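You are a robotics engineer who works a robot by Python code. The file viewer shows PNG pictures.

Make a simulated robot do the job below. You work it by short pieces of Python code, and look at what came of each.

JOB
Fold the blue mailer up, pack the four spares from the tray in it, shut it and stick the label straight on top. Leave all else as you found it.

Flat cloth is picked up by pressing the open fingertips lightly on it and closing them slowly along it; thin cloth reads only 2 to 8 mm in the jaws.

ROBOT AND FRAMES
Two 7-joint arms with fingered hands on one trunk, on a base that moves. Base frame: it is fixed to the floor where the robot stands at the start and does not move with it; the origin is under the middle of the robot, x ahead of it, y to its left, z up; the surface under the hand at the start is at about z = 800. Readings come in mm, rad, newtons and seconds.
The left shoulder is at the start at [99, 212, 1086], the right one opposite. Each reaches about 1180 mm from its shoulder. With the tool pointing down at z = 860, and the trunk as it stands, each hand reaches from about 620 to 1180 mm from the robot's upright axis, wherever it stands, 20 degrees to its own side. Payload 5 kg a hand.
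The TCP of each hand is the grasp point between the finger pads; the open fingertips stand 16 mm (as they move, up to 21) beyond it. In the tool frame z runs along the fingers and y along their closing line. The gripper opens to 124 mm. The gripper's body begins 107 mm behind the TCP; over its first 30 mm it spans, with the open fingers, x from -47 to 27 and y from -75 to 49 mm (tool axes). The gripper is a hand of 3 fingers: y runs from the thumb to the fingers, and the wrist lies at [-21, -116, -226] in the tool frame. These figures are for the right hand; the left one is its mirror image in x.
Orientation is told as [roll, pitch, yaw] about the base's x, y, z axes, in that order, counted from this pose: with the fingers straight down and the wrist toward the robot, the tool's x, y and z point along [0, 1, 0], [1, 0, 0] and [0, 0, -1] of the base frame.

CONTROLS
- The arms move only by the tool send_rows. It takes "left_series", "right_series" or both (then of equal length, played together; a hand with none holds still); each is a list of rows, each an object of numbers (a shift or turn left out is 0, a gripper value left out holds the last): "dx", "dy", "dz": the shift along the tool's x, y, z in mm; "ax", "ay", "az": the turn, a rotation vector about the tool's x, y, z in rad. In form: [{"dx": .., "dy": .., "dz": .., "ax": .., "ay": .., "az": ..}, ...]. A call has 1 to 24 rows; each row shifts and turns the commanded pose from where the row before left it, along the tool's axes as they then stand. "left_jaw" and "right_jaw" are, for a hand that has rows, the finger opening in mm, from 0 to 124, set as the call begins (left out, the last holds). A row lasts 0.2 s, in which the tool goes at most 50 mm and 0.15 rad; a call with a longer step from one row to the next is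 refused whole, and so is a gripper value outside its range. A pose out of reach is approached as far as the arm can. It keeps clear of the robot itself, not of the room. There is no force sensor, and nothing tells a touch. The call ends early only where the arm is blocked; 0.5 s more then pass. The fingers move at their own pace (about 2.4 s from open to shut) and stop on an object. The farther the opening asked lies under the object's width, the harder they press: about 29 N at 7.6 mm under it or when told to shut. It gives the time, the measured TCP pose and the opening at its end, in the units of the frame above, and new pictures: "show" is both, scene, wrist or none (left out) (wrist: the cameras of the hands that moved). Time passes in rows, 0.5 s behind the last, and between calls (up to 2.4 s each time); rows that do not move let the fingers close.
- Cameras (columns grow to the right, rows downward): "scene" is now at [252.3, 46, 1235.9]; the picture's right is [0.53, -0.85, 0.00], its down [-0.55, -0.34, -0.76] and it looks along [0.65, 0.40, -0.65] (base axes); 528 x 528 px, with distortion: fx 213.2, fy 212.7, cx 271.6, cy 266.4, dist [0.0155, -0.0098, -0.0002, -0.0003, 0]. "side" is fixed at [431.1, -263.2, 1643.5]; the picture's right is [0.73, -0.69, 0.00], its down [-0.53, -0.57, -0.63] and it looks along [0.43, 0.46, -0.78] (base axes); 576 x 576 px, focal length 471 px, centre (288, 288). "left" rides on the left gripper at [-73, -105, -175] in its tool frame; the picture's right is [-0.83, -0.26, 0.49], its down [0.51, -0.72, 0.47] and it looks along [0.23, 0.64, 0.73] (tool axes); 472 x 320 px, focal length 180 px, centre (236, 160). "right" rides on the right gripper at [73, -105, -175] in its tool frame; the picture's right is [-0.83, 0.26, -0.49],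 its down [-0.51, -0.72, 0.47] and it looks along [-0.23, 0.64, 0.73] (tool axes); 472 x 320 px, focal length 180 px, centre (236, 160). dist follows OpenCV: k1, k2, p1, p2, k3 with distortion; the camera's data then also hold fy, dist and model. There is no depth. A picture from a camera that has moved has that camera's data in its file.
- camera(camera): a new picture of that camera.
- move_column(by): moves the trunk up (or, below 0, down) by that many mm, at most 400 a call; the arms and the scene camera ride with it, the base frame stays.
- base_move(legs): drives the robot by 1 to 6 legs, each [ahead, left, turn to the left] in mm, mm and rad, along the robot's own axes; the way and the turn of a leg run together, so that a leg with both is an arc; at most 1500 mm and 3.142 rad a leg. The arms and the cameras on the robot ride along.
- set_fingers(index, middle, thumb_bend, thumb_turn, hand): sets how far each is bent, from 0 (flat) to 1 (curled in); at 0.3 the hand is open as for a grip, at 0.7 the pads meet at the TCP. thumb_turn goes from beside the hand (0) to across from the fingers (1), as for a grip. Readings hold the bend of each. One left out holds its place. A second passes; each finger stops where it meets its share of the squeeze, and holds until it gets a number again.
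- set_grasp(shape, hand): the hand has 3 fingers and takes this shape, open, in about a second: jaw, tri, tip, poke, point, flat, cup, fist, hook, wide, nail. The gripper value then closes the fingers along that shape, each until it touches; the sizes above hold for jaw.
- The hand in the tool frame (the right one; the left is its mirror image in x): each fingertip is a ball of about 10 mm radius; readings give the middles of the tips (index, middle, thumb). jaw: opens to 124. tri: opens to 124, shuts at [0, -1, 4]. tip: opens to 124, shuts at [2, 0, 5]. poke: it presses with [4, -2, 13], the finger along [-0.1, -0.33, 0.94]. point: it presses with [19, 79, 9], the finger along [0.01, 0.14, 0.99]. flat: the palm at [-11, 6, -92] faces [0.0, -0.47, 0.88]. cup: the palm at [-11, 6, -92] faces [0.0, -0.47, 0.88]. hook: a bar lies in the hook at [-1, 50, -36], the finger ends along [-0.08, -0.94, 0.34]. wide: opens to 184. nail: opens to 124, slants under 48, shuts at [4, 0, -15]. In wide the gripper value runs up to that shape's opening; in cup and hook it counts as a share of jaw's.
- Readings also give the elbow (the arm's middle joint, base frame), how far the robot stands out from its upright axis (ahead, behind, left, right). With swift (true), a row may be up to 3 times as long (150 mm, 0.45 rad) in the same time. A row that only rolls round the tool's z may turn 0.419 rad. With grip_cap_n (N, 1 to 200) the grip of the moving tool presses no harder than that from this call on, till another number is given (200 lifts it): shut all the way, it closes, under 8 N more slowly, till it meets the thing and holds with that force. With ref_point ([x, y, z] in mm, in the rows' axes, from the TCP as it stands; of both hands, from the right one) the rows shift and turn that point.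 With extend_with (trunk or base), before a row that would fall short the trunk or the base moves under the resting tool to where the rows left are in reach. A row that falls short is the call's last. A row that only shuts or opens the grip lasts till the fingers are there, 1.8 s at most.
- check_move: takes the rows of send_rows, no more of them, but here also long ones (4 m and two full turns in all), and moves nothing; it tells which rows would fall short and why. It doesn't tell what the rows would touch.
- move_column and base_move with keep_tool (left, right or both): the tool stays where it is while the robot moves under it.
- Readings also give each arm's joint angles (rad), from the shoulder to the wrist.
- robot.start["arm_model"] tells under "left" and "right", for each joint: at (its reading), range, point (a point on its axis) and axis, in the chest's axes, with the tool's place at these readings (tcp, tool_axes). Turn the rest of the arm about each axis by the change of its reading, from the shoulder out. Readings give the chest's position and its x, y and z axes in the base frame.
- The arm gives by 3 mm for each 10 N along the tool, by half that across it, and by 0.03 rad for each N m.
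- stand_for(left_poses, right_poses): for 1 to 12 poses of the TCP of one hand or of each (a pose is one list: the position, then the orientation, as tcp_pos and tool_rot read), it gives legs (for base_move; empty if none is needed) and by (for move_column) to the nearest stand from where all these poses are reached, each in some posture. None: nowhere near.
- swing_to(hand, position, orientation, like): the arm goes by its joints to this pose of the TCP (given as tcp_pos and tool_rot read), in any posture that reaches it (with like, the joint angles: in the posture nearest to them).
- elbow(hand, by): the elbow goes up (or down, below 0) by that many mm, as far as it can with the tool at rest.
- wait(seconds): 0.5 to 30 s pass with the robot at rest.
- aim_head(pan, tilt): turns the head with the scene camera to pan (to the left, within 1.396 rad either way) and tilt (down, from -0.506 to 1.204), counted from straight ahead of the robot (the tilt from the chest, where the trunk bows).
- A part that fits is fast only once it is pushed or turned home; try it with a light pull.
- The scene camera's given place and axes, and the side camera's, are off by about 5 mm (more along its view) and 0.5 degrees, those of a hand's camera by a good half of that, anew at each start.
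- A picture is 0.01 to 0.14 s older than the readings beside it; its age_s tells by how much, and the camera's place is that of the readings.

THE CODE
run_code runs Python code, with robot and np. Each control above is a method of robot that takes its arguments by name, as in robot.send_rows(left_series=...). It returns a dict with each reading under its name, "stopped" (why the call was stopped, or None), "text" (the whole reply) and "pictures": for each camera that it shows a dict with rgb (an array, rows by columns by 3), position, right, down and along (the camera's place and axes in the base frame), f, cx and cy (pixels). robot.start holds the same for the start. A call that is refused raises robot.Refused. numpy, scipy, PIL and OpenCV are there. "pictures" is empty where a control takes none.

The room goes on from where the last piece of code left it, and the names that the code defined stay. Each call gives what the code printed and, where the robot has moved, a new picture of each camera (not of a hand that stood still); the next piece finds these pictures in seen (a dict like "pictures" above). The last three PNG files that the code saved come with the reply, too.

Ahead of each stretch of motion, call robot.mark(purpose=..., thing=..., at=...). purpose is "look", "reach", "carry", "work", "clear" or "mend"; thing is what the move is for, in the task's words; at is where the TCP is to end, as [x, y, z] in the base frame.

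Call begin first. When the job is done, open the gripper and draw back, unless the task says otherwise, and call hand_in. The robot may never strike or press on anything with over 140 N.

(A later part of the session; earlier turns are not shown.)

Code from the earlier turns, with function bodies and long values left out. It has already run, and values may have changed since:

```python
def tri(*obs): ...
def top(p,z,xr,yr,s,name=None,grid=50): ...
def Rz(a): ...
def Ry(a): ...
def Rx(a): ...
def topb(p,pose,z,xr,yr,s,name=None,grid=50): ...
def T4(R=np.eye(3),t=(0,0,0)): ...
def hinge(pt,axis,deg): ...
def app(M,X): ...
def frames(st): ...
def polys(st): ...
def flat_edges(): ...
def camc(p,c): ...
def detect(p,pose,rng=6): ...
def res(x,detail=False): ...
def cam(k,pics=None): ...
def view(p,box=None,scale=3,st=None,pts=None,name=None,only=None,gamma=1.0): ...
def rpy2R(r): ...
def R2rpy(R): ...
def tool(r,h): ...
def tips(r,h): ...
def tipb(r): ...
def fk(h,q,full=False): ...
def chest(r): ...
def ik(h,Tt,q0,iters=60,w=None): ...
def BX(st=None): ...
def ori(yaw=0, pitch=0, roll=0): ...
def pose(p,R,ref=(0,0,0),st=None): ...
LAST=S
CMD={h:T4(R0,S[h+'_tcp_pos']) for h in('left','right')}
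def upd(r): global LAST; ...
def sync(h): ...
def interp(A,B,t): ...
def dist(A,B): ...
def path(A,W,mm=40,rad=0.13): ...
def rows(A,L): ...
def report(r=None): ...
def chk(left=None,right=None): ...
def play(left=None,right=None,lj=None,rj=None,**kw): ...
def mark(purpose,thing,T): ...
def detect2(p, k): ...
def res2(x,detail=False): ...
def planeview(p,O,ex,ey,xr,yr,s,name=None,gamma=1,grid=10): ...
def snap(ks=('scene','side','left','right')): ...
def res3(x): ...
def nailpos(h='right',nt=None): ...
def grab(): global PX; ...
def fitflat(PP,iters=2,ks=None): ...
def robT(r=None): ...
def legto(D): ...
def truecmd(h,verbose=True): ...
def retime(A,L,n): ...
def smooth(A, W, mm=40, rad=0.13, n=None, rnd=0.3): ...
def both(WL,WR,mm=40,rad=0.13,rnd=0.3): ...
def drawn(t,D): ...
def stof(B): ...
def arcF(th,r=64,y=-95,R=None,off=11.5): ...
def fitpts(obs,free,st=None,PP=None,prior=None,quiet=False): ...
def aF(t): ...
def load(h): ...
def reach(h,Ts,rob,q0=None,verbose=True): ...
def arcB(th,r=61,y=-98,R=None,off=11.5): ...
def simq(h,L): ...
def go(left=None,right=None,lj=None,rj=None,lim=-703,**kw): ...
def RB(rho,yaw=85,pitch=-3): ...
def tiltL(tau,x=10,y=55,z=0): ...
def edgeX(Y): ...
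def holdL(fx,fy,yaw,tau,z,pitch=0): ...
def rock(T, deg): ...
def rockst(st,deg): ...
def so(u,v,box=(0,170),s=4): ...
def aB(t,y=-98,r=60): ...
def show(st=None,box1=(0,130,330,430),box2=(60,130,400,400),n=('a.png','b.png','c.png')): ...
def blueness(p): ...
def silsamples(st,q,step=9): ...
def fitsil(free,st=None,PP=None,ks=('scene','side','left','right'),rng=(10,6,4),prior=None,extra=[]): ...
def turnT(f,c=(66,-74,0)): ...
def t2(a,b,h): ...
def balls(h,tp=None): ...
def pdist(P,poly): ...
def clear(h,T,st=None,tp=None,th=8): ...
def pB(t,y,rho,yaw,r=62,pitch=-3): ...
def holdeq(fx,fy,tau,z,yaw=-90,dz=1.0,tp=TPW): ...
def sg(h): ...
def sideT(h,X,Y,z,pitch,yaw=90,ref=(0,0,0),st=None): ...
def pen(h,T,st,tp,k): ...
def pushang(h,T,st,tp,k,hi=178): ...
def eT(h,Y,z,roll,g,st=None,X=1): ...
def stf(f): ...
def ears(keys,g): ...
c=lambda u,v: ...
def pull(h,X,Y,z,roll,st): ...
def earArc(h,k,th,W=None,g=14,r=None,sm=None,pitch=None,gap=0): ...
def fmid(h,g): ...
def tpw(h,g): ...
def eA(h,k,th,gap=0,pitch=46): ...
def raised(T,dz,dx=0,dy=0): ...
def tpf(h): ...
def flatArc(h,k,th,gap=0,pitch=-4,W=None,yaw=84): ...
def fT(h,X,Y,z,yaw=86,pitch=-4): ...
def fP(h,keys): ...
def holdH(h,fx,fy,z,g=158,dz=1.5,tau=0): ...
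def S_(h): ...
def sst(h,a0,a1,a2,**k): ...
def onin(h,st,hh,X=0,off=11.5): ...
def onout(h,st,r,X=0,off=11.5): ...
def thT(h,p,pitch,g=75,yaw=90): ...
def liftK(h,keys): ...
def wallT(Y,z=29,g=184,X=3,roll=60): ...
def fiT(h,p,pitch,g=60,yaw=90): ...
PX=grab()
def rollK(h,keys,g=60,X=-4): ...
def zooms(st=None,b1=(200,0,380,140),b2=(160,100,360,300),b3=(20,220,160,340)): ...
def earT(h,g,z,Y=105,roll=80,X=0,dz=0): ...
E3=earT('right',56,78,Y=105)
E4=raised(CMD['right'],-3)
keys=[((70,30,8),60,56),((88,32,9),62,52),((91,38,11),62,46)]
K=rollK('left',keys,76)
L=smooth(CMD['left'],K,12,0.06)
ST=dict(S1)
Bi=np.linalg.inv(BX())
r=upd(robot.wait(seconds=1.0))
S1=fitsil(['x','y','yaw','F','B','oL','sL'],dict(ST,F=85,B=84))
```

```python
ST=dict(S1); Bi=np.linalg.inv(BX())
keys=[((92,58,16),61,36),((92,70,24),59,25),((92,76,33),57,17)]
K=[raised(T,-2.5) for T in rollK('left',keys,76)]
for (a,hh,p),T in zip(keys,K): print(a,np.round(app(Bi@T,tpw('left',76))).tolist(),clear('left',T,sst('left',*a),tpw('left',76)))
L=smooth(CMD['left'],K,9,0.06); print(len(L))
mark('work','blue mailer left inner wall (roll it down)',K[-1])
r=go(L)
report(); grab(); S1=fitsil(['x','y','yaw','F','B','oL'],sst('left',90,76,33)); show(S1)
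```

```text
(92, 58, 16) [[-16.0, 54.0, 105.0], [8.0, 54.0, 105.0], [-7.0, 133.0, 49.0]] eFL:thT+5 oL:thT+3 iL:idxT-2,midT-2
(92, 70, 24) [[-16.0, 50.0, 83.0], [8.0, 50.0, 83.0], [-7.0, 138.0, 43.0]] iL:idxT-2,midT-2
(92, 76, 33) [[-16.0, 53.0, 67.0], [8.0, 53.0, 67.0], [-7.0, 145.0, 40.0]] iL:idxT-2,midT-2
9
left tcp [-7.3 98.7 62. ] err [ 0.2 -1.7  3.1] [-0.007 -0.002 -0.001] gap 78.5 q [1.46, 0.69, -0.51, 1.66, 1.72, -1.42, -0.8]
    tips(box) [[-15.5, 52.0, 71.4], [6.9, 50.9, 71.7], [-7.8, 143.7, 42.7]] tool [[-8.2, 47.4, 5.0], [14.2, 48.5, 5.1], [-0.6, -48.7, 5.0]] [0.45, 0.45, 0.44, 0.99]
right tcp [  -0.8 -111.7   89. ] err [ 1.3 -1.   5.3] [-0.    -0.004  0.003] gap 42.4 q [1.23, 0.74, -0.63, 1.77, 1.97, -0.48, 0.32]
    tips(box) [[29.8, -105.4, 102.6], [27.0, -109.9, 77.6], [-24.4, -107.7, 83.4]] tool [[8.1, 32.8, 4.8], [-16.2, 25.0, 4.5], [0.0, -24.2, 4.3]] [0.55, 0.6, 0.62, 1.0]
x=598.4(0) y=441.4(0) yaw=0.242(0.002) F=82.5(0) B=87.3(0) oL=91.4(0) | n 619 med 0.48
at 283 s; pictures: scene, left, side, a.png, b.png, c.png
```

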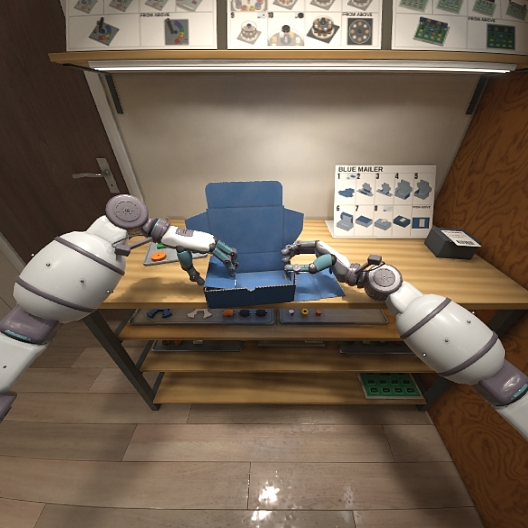

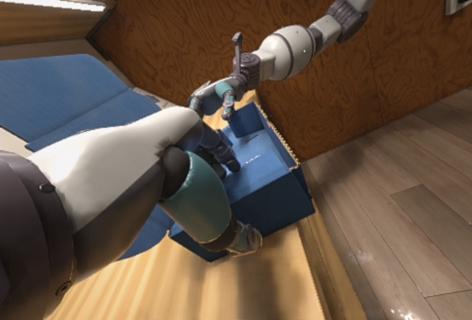

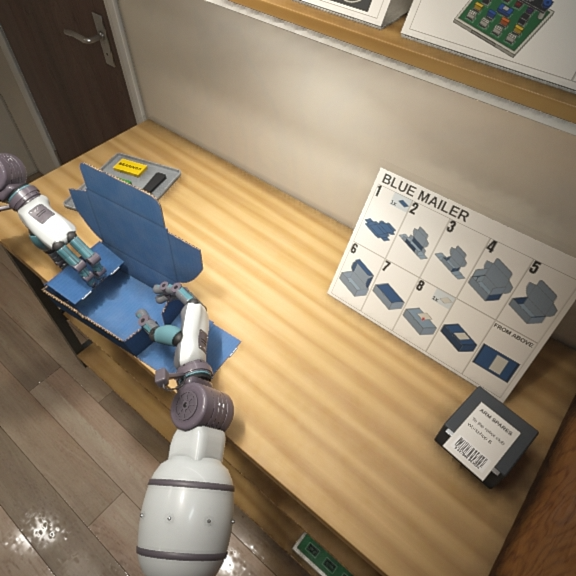

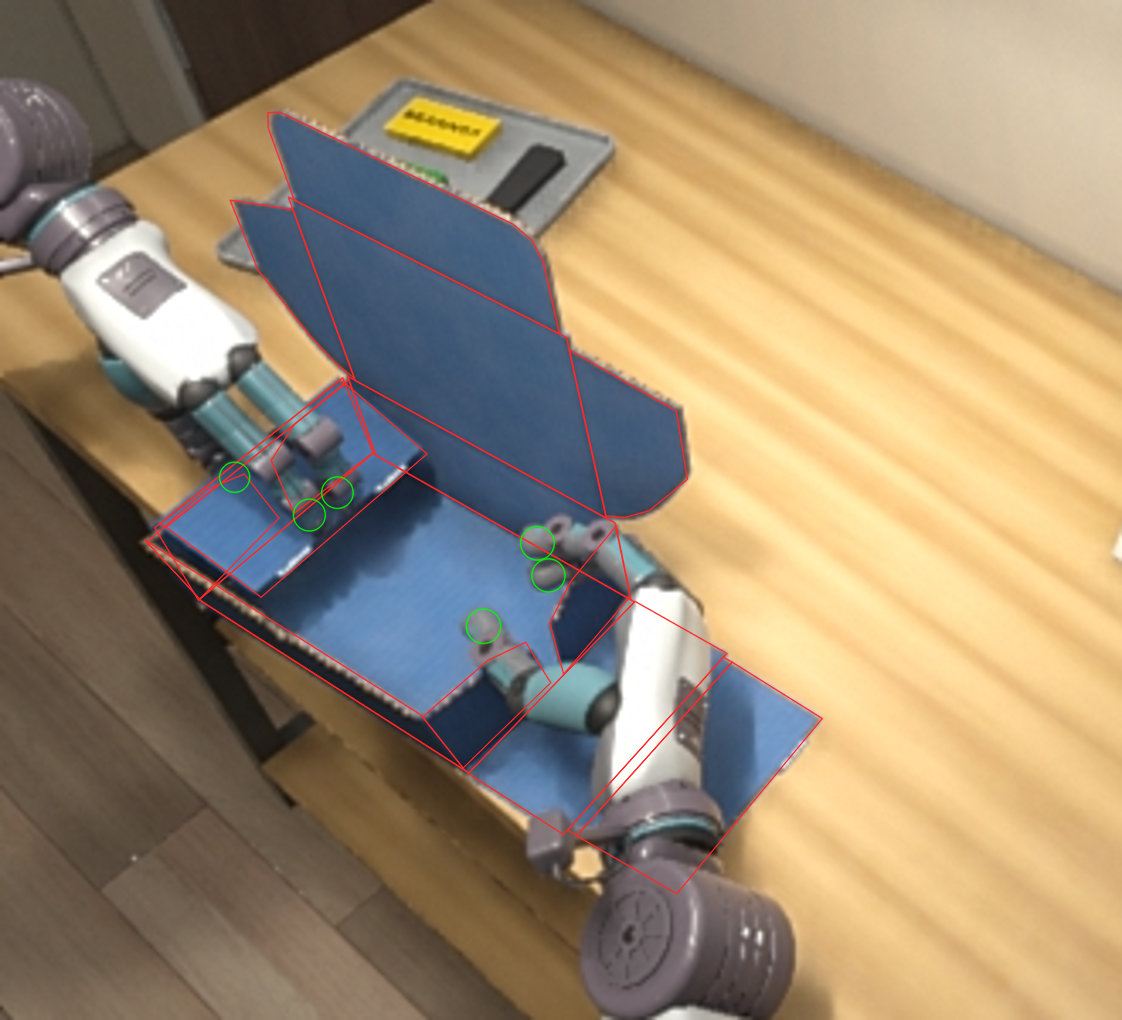

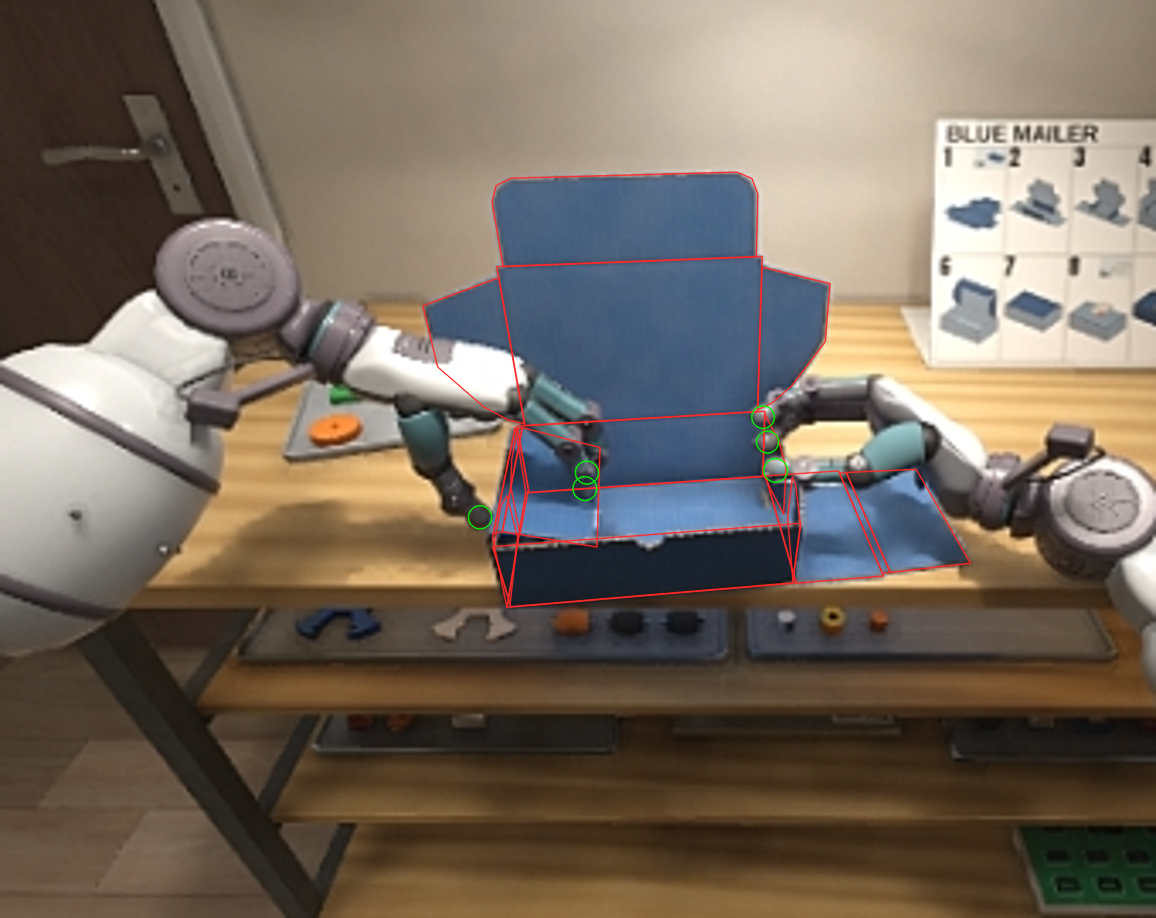

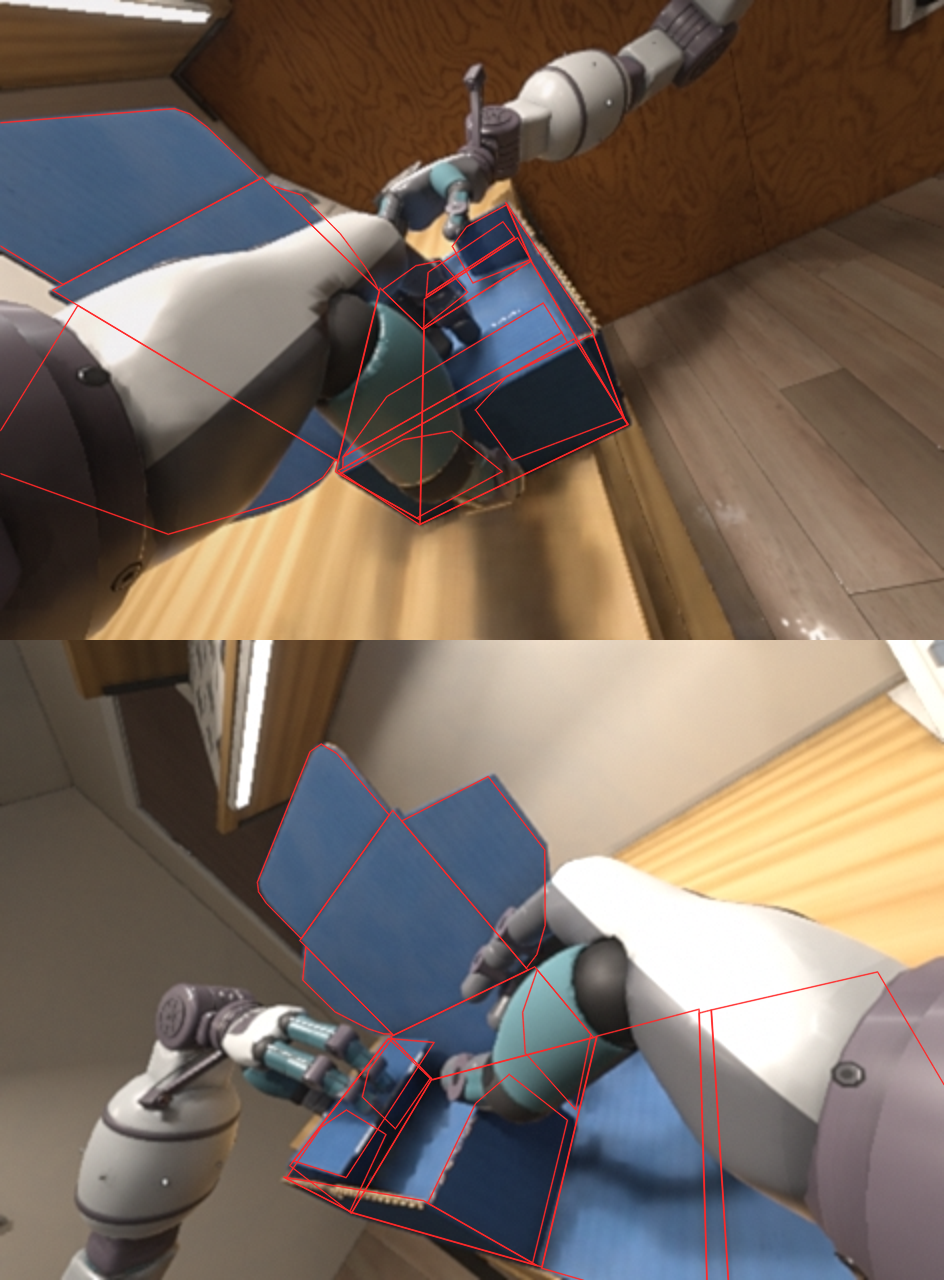

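```python
ST=dict(S1); Bi=np.linalg.inv(BX())
def pinT(h,f,t,X=-4):
    # fingers at f=(Y,z), thumb at t=(Y,z)
    d=np.array(t,float)-f; g=np.hypot(*d)-20.5; return fiT(h,(X,f[0],f[1]),-np.degrees(np.arctan2(d[1],d[0])),g),g
T1,g1=pinT('left',(68,41),(131.5,44)); print(g1,clear('left',T1,sst('left',90,82,60),tpw('left',g1)))
T2,g2=pinT('left',(88,27),(131.5,35)); print(g2,clear('left',T2,sst('left',90,82,84),tpw('left',g2)))
T3,g3=pinT('left',(101,23),(131.5,31)); print(g3,clear('left',T3,sst('left',90,85,95),tpw('left',g3)))
mark('work','blue mailer left inner wall (roll it down)',T1)
L=smooth(CMD['left'],[T1],8,0.09); print(len(L))
r=go(L,None,round(g1))
report(); grab(); S1=fitsil(['x','y','yaw','F','B','oL'],sst('left',90,82,60)); show(S1)
```

```text
43.07082664241515 eFL:thD+7,thT+3 oL:thD+3,thT+0 sL:thD+8 iL:idxT+0,midT+0
23.72951503238533 eFL:thD+6,thT+3 oL:thD+3,thT+0 sL:thD+8 iL:idxT+0,midT+0
11.031730050855124 eFL:idxT+4,thD+6,thT+3 eBL:midT+4 oL:idxT+7,midT+7,thD+2,thT+0 sL:thD+8 iL:idxT+0,midT+0,thT+7
4
left tcp [-8.5 97.  51.6] err [-1.  -2.2  2.1] [-0.003  0.005 -0.001] gap 62.9 q [1.62, 0.66, -0.7, 1.67, 1.52, -1.6, -0.66]
    tips(box) [[-16.6, 53.2, 44.9], [7.6, 52.1, 45.2], [-8.3, 130.7, 50.5]] tool [[-8.1, 44.0, 4.8], [16.1, 45.1, 4.3], [0.1, -33.7, 2.6]] [0.48, 0.48, 0.53, 1.0]
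right tcp [  -1.4 -112.1   88.7] err [ 0.9 -1.3  5. ] [-0.    -0.004  0.003] gap 42.5 q [1.23, 0.74, -0.63, 1.77, 1.97, -0.48, 0.32]
    tips(box) [[29.3, -105.7, 102.3], [26.5, -110.3, 77.3], [-24.9, -108.1, 83.1]] tool [[8.1, 32.8, 4.8], [-16.2, 25.0, 4.5], [0.0, -24.2, 4.3]] [0.55, 0.61, 0.62, 1.0]
x=598.4(0) y=441.2(0) yaw=0.241(0.002) F=82.2(0) B=87.4(0) oL=90.1(1) | n 572 med 0.47
at 285 s; pictures: scene, left, side, a.png, b.png, c.png
```

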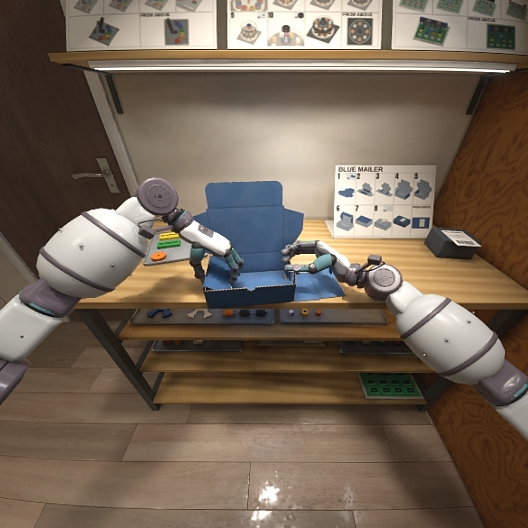

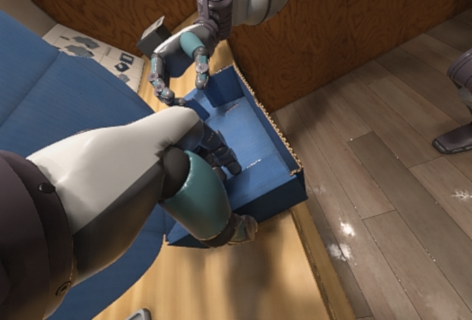

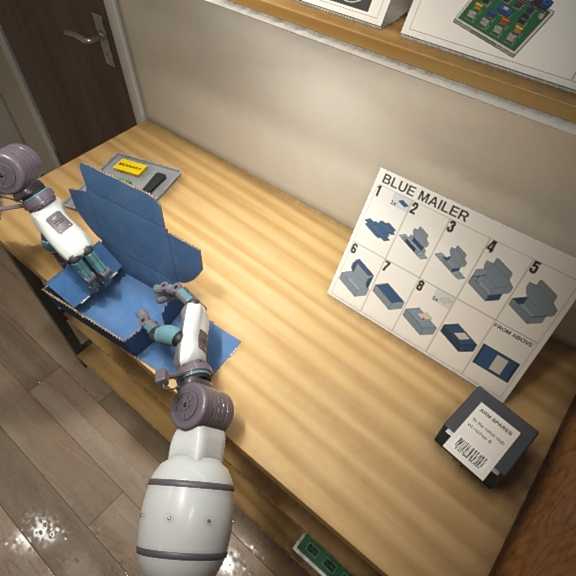

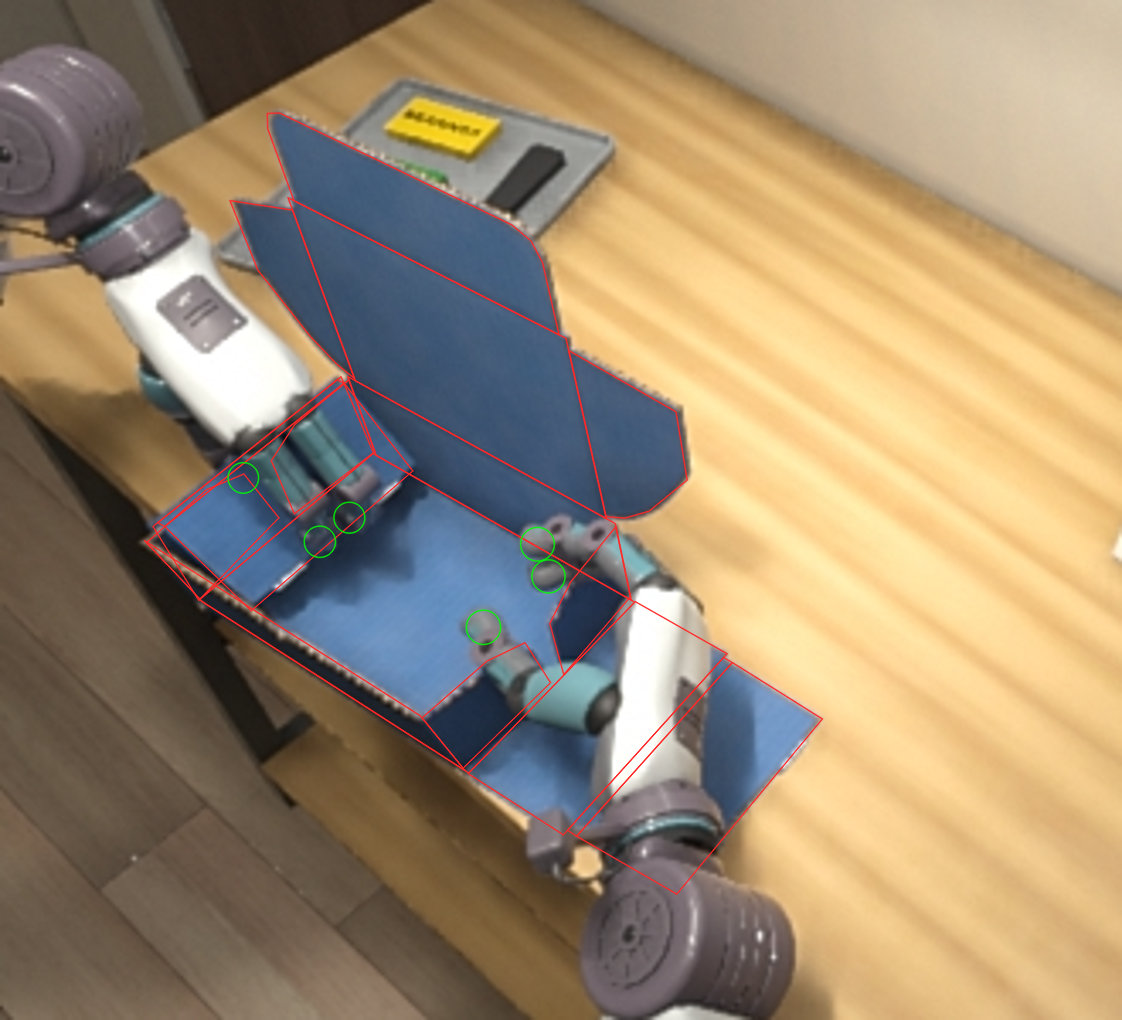

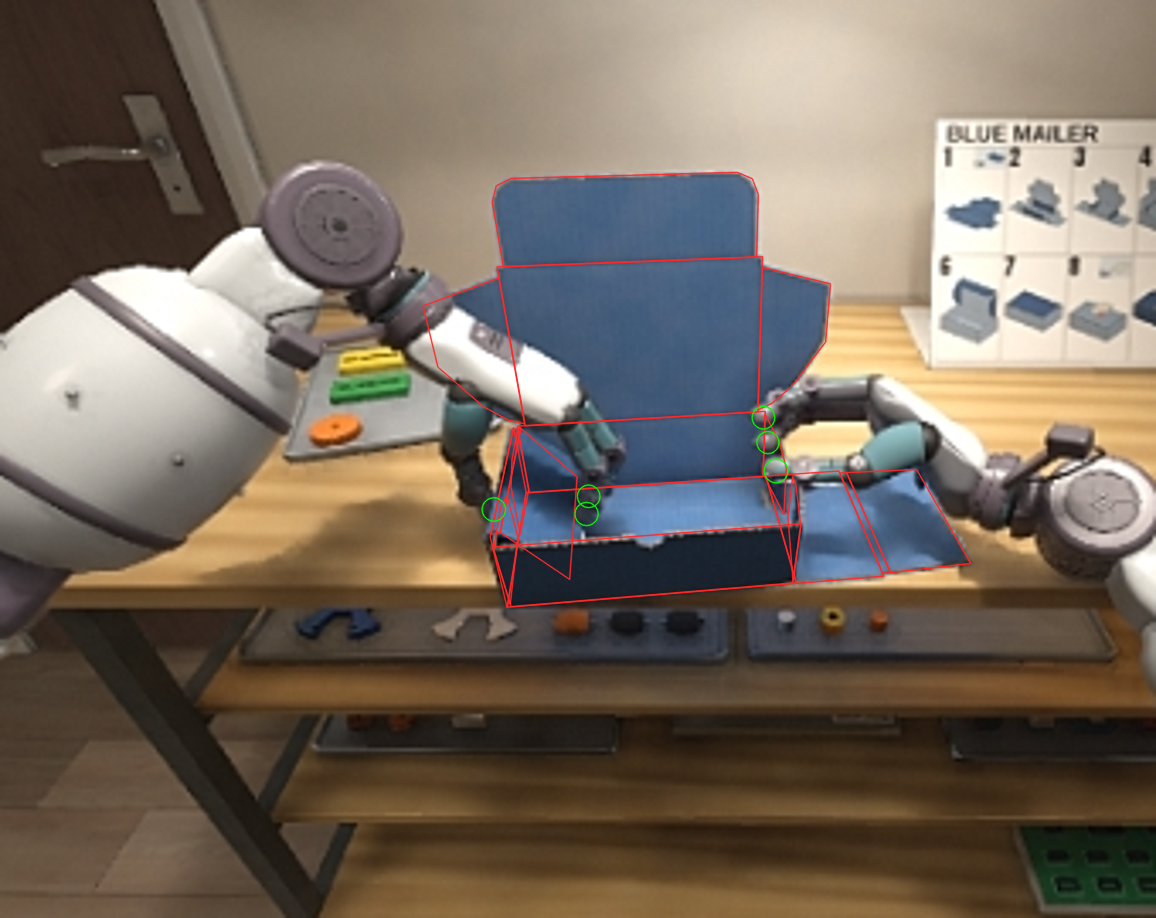

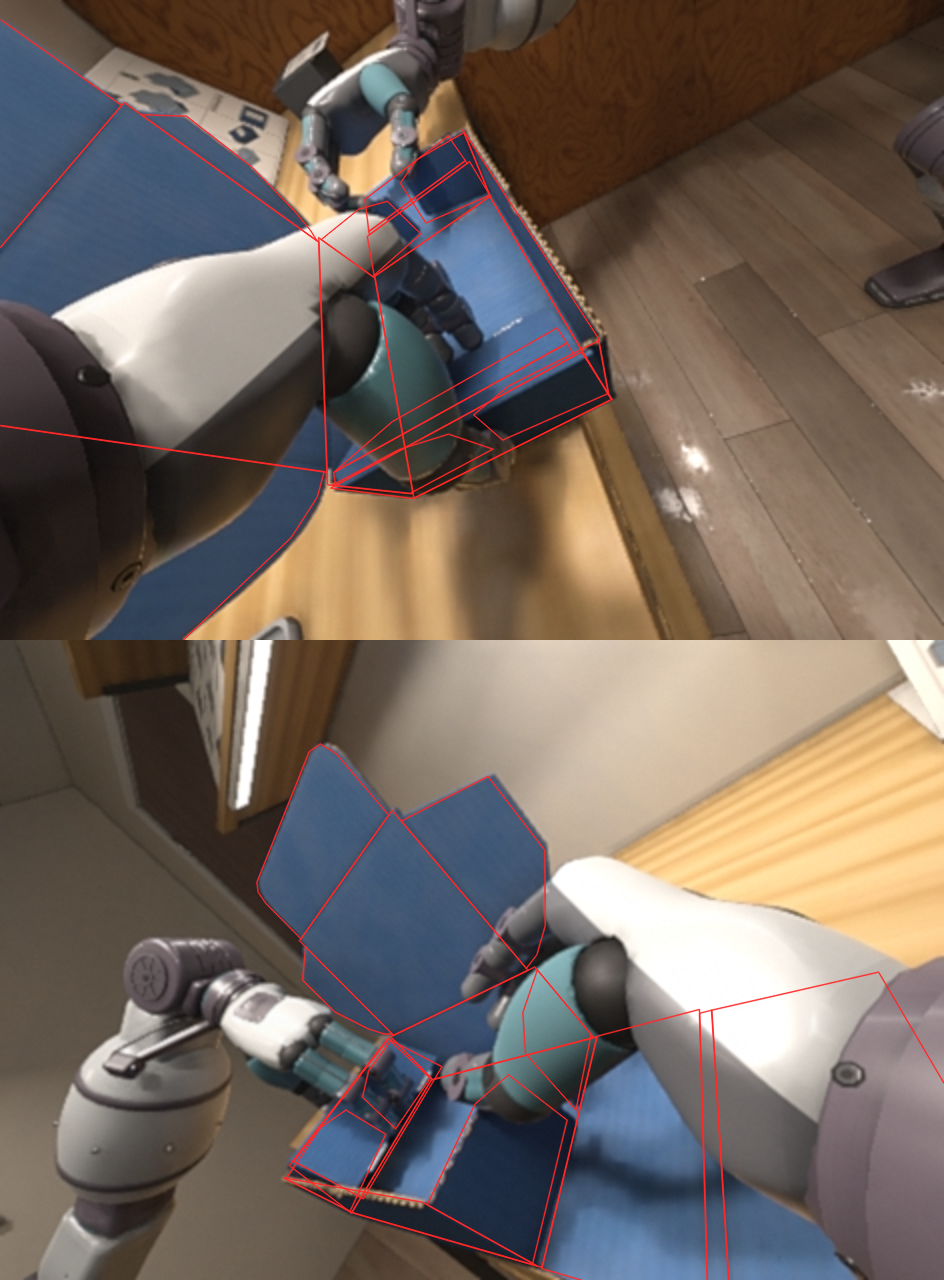

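```python
r=upd(robot.wait(seconds=0.5)); report(); print(r['text'][:1500]); grab()
view(cam('side',PX),(20,220,160,340),7,None,None,'c.png',gamma=0.8); view(cam('right',PX),(130,170,250,300),7,None,None,'b.png',gamma=0.7); view(cam('scene',PX),(180,230,260,310),11,None,None,'a.png',gamma=0.7)
```

```text
left tcp [-7.3 98.7 50.6] err [ 0.2 -0.4  1.1] [-0.003  0.005 -0.001] gap 56.5 q [1.62, 0.66, -0.7, 1.66, 1.52, -1.6, -0.66]
    tips(box) [[-16.1, 59.0, 43.8], [8.6, 58.1, 43.2], [-7.2, 133.5, 48.0]] tool [[-8.7, 40.0, 5.1], [16.0, 40.9, 5.5], [0.1, -34.6, 4.1]] [0.5, 0.5, 0.54, 1.0]
right tcp [  -1.4 -111.7   88.7] err [ 0.9 -0.9  5. ] [-0.001 -0.004  0.002] gap 42.5 q [1.23, 0.74, -0.63, 1.77, 1.97, -0.48, 0.32]
    tips(box) [[29.3, -105.3, 102.3], [26.5, -109.9, 77.3], [-24.9, -107.6, 83.1]] tool [[8.1, 32.8, 4.8], [-16.2, 25.0, 4.5], [0.0, -24.2, 4.3]] [0.55, 0.61, 0.62, 1.0]
t: 285.6
left_tcp_pos: [567.7, 535.5, 850.6]
left_tool_rot: [-0.005, 0.044, -1.33]
left_finger_gap: 56.5
left_shape: jaw
left_bend: [0.5, 0.5, 0.54, 1.0]
left_fingertips: [[-8.7, 40.0, 5.1], [16.0, 40.9, 5.5], [0.1, -34.6, 4.1]]
left_joint angles: [1.62, 0.663, -0.695, 1.665, 1.522, -1.595, -0.665]
left_elbow: [208.7, 829.9, 890.5]
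right_tcp_pos: [623.8, 332.6, 888.7]
right_tool_rot: [1.395, -0.203, 0.249]
right_finger_gap: 42.5
right_shape: fingers
right_bend: [0.55, 0.61, 0.62, 1.0]
right_fingertips: [[8.1, 32.8, 4.8], [-16.2, 25.0, 4.5], [0.0, -24.2, 4.3]]
right_joint angles: [1.232, 0.74, -0.63, 1.768, 1.969, -0.485, 0.323]
right_elbow: [228.2, -185.4, 796.6]
trunk travel left (down, up): [-272.0, 292.0]
robot x, y, heading: [-168.0, 284.1, 0.125]
stands out: [869.0, 298.0, 585.0, 616.0]
chest position: [-83.4, 297.0, 1095.4]
chest axes: [[0.7999, 0.1021, -0.5914], [-0.1265, 0.992, 0.0], [0.5867, 0.0748, 0.8063]]
head pan, tilt: [0.0, 0.62]
at 286 s; pictures: scene, left, side, c.png, b.png, a.png
```

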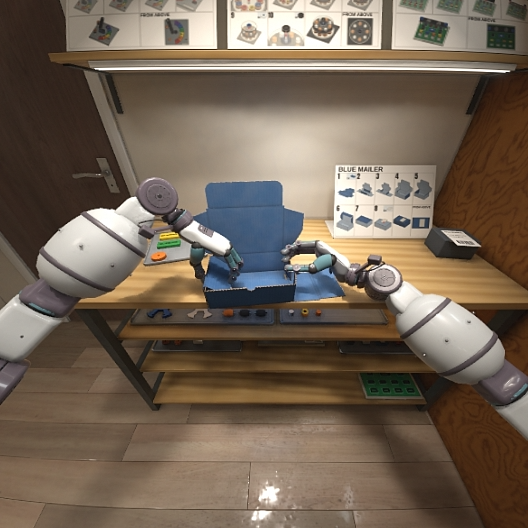

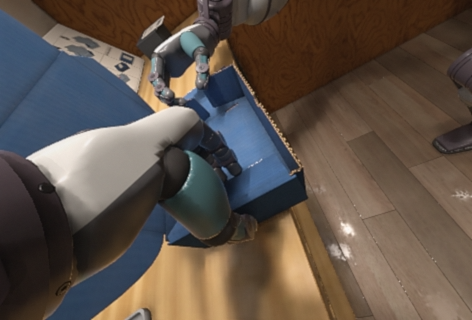

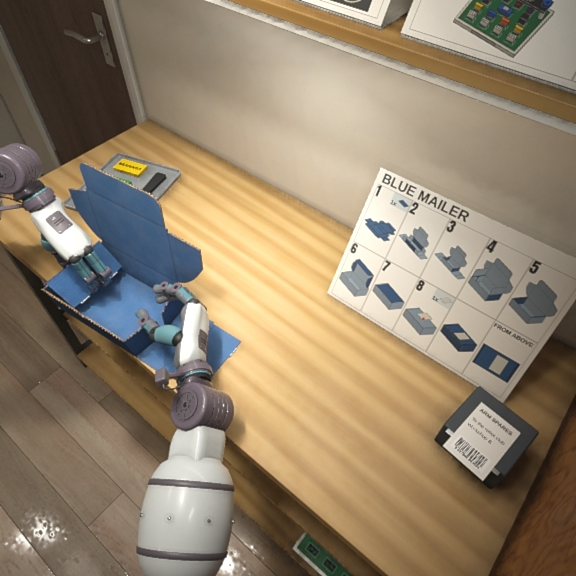

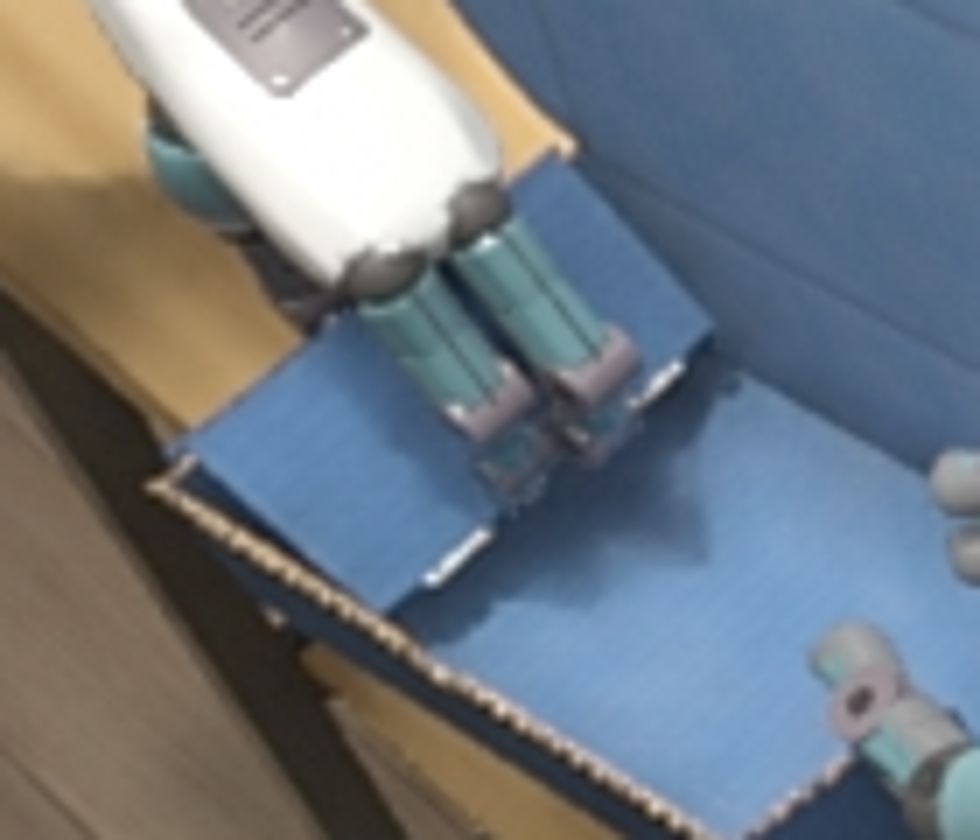

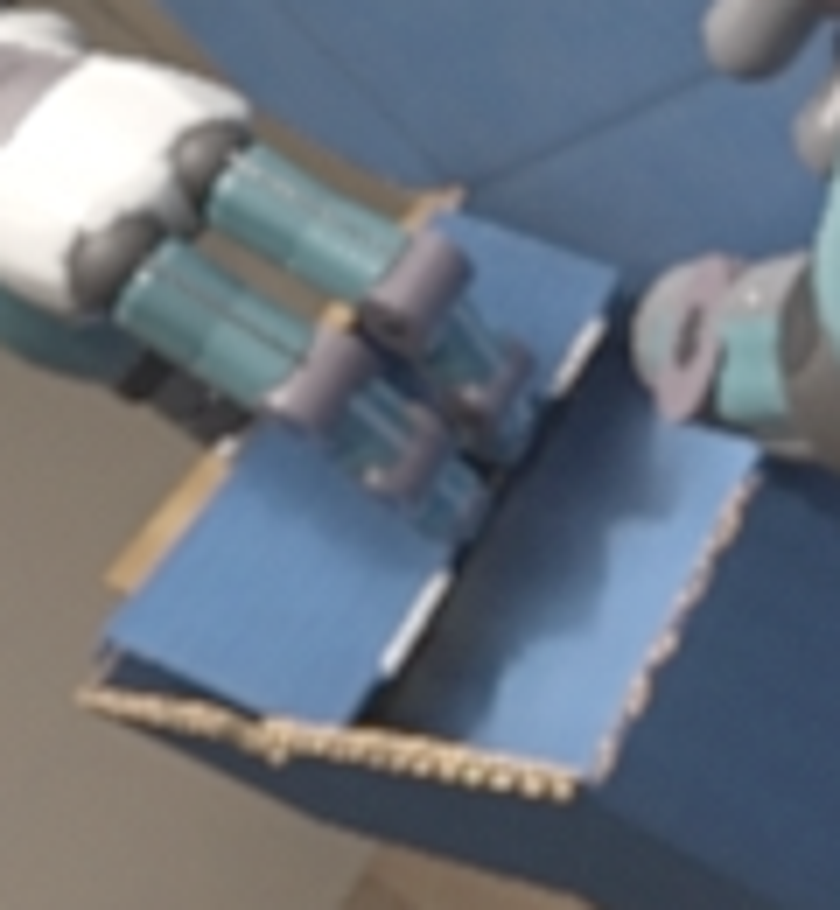

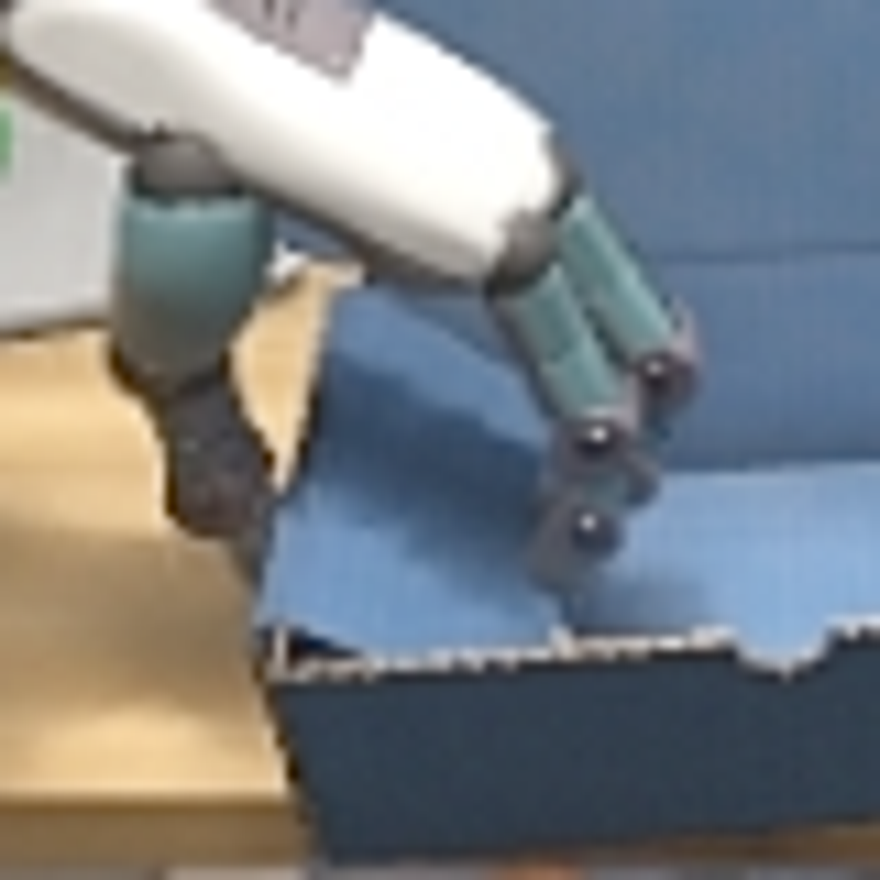

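```python
T=sideT('left',-7.5,110,40,-6,90)
print(np.round(app(Bi@T,[(-8,40,5),(-8,28,5),(0,-22,4)])), np.round(app(Bi@CMD['left'],[(0,0,0),(-8,40,5),(0,-34,4)])))
mark('work','blue mailer left inner wall (roll it down)',T)
L=smooth(CMD['left'],[T],n=5)+[T]*2
r=go(L,None,0,grip_cap_n=200)
report(); grab(); S1=fitsil(['x','y','yaw','F','B','oL'],sst('left',90,82,75)); show(S1)
```

```text
[[-15.  71.  31.]
 [-15.  83.  32.]
 [ -8. 132.  38.]] [[ -8.  99.  49.]
 [-15.  59.  43.]
 [ -8. 133.  47.]]
left tcp [ -7.5 109.8  43.7] err [ 0.  -0.2  3.7] [-0.006  0.002  0.005] gap 34.7 q [1.63, 0.67, -0.72, 1.67, 1.49, -1.62, -0.66]
    tips(box) [[-14.9, 83.9, 36.8], [7.6, 82.3, 36.4], [-9.0, 130.5, 43.3]] tool [[-7.6, 26.4, 4.3], [14.9, 28.2, 4.5], [-1.4, -20.6, 2.5]] [0.6, 0.59, 0.61, 1.0]
right tcp [  -0.3 -112.4   88.2] err [ 1.9 -1.6  4.5] [-0.001 -0.004  0.002] gap 42.5 q [1.23, 0.74, -0.63, 1.77, 1.97, -0.48, 0.32]
    tips(box) [[30.3, -106.0, 101.8], [27.6, -110.6, 76.8], [-23.9, -108.3, 82.6]] tool [[8.1, 32.8, 4.8], [-16.2, 25.0, 4.5], [0.0, -24.2, 4.3]] [0.55, 0.61, 0.62, 1.0]
x=598.1(0) y=441.2(0) yaw=0.243(0.002) F=83.1(0) B=87.4(0) oL=90.6(1) | n 593 med 0.49
at 288 s; pictures: scene, left, side, a.png, b.png, c.png
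```

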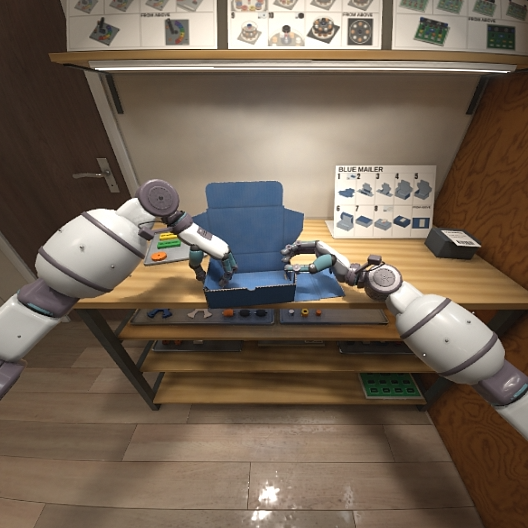

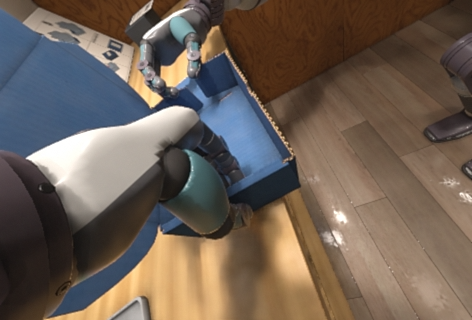

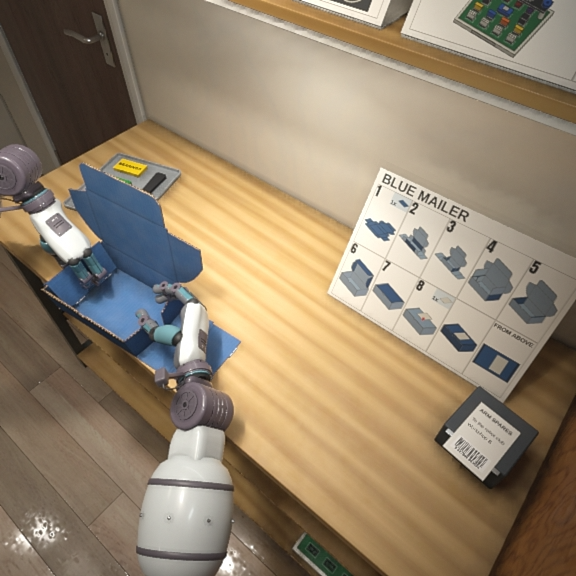

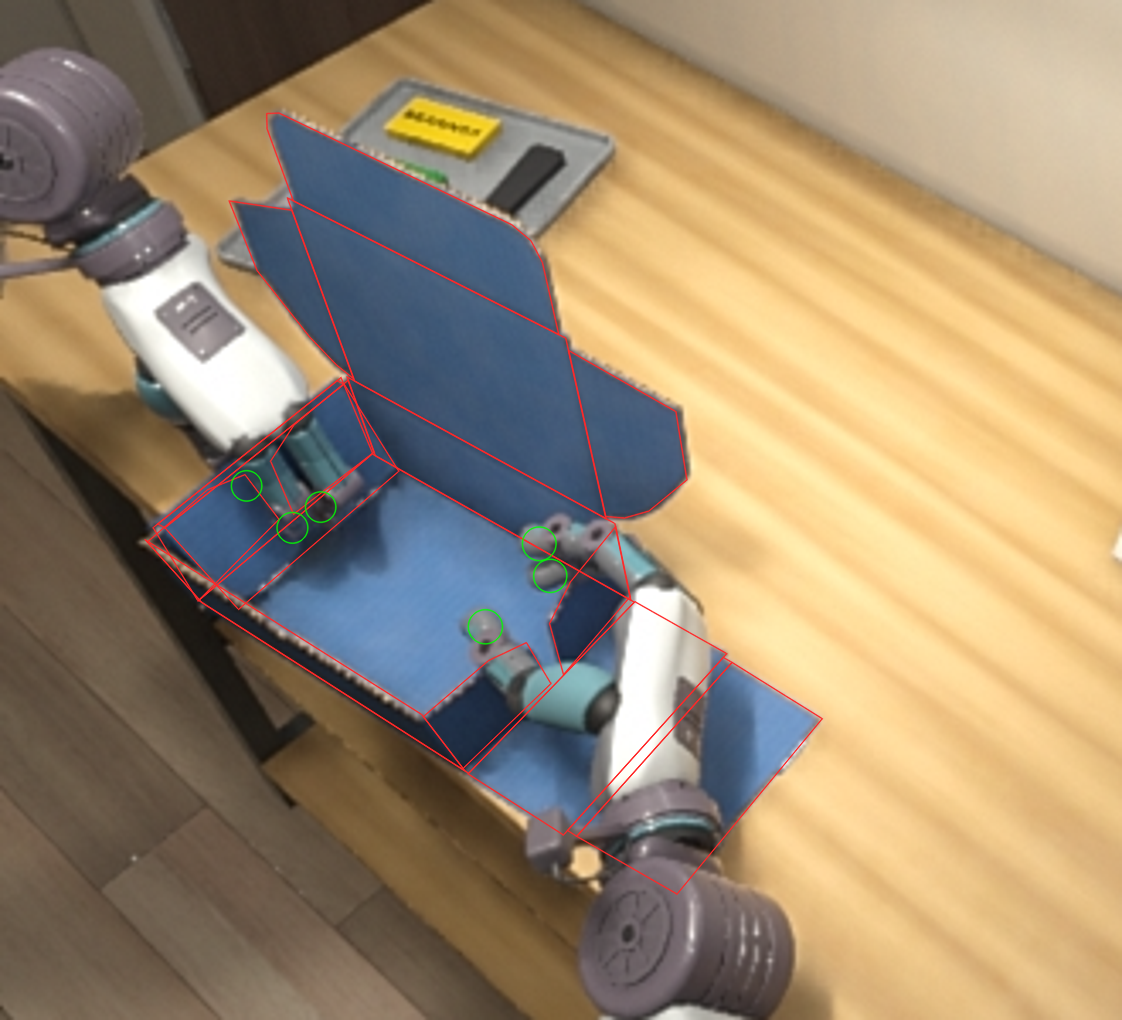

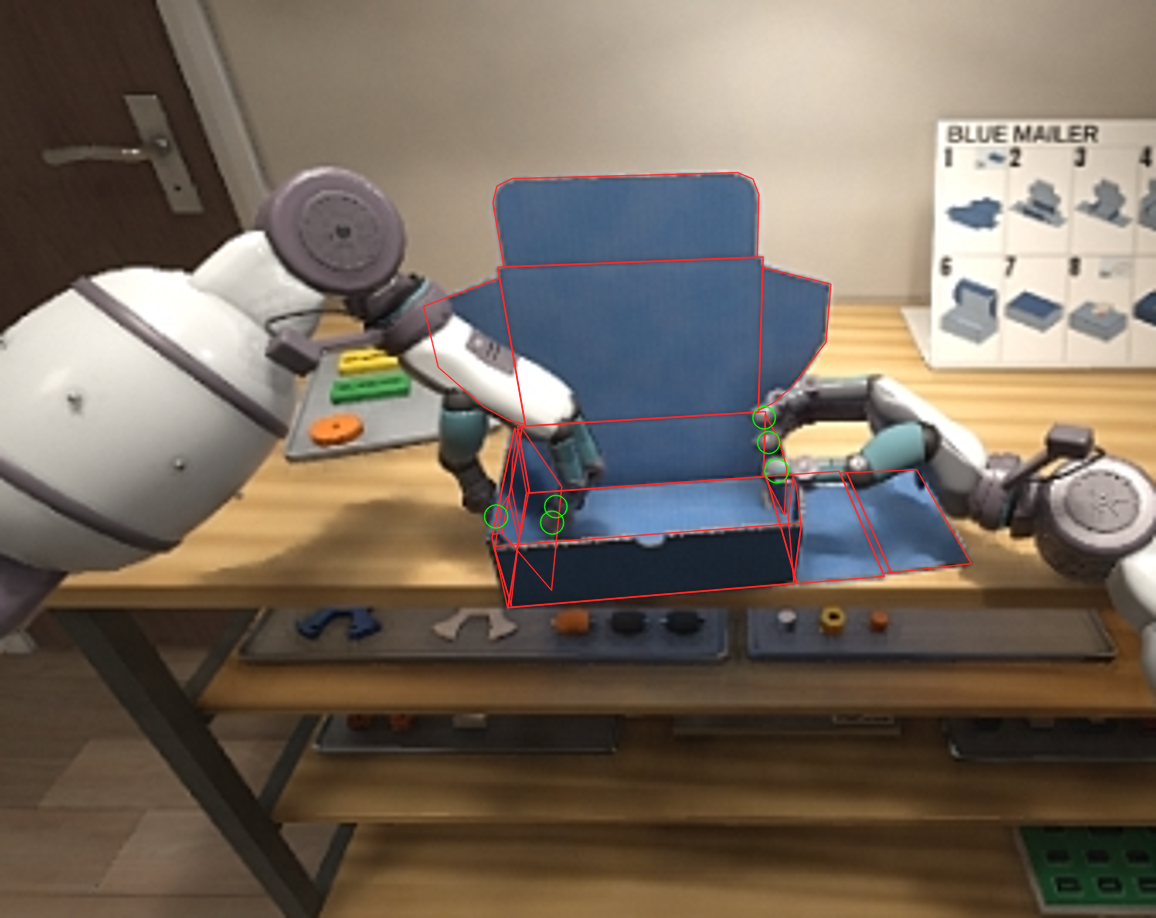

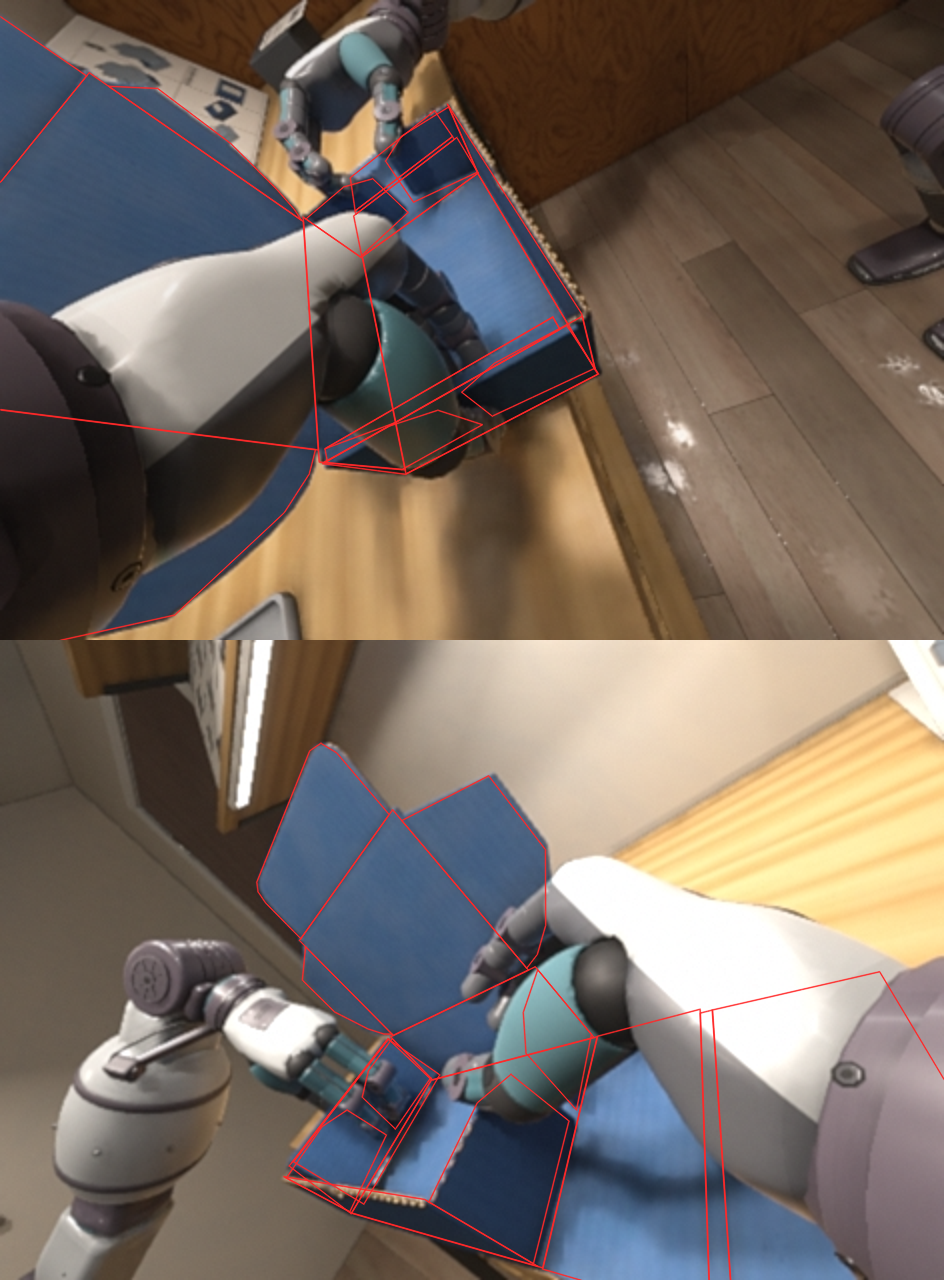

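```python
T=sideT('left',-7.5,116.5,27,-8,90)
mark('work','blue mailer left inner wall (press against the ears)',T)
L=smooth(CMD['left'],[T],n=5)+[T]*5
r=go(L)
report(); grab(); S1=fitsil(['x','y','yaw','F','B','oL'],sst('left',90,85,92)); show(S1)
```

```text
left tcp [ -7.  112.5  40.8] err [ 0.5 -4.  13.8] [-0.017 -0.009  0.001] gap 31.3 q [1.63, 0.68, -0.73, 1.67, 1.48, -1.62, -0.66]
    tips(box) [[-16.5, 88.2, 33.7], [7.5, 86.5, 34.2], [-6.9, 128.7, 42.2]] tool [[-9.6, 24.9, 4.0], [14.4, 26.6, 3.5], [0.1, -16.3, 0.6]] [0.62, 0.61, 0.62, 1.0]
right tcp [  -2.8 -112.1   87.6] err [-0.6 -1.3  3.9] [ 0.002 -0.004  0.001] gap 40.9 q [1.23, 0.74, -0.63, 1.77, 1.97, -0.48, 0.32]
    tips(box) [[27.9, -105.8, 101.2], [18.0, -109.5, 76.2], [-24.3, -109.2, 82.8]] tool [[8.1, 32.8, 4.8], [-14.7, 18.1, 5.1], [0.1, -22.0, 3.0]] [0.55, 0.65, 0.62, 1.0]
x=597.6(0) y=440.5(0) yaw=0.240(0.002) F=83.5(0) B=91.5(0) oL=90.6(0) | n 580 med 0.5
at 290 s; pictures: scene, side, a.png, b.png, c.png
```

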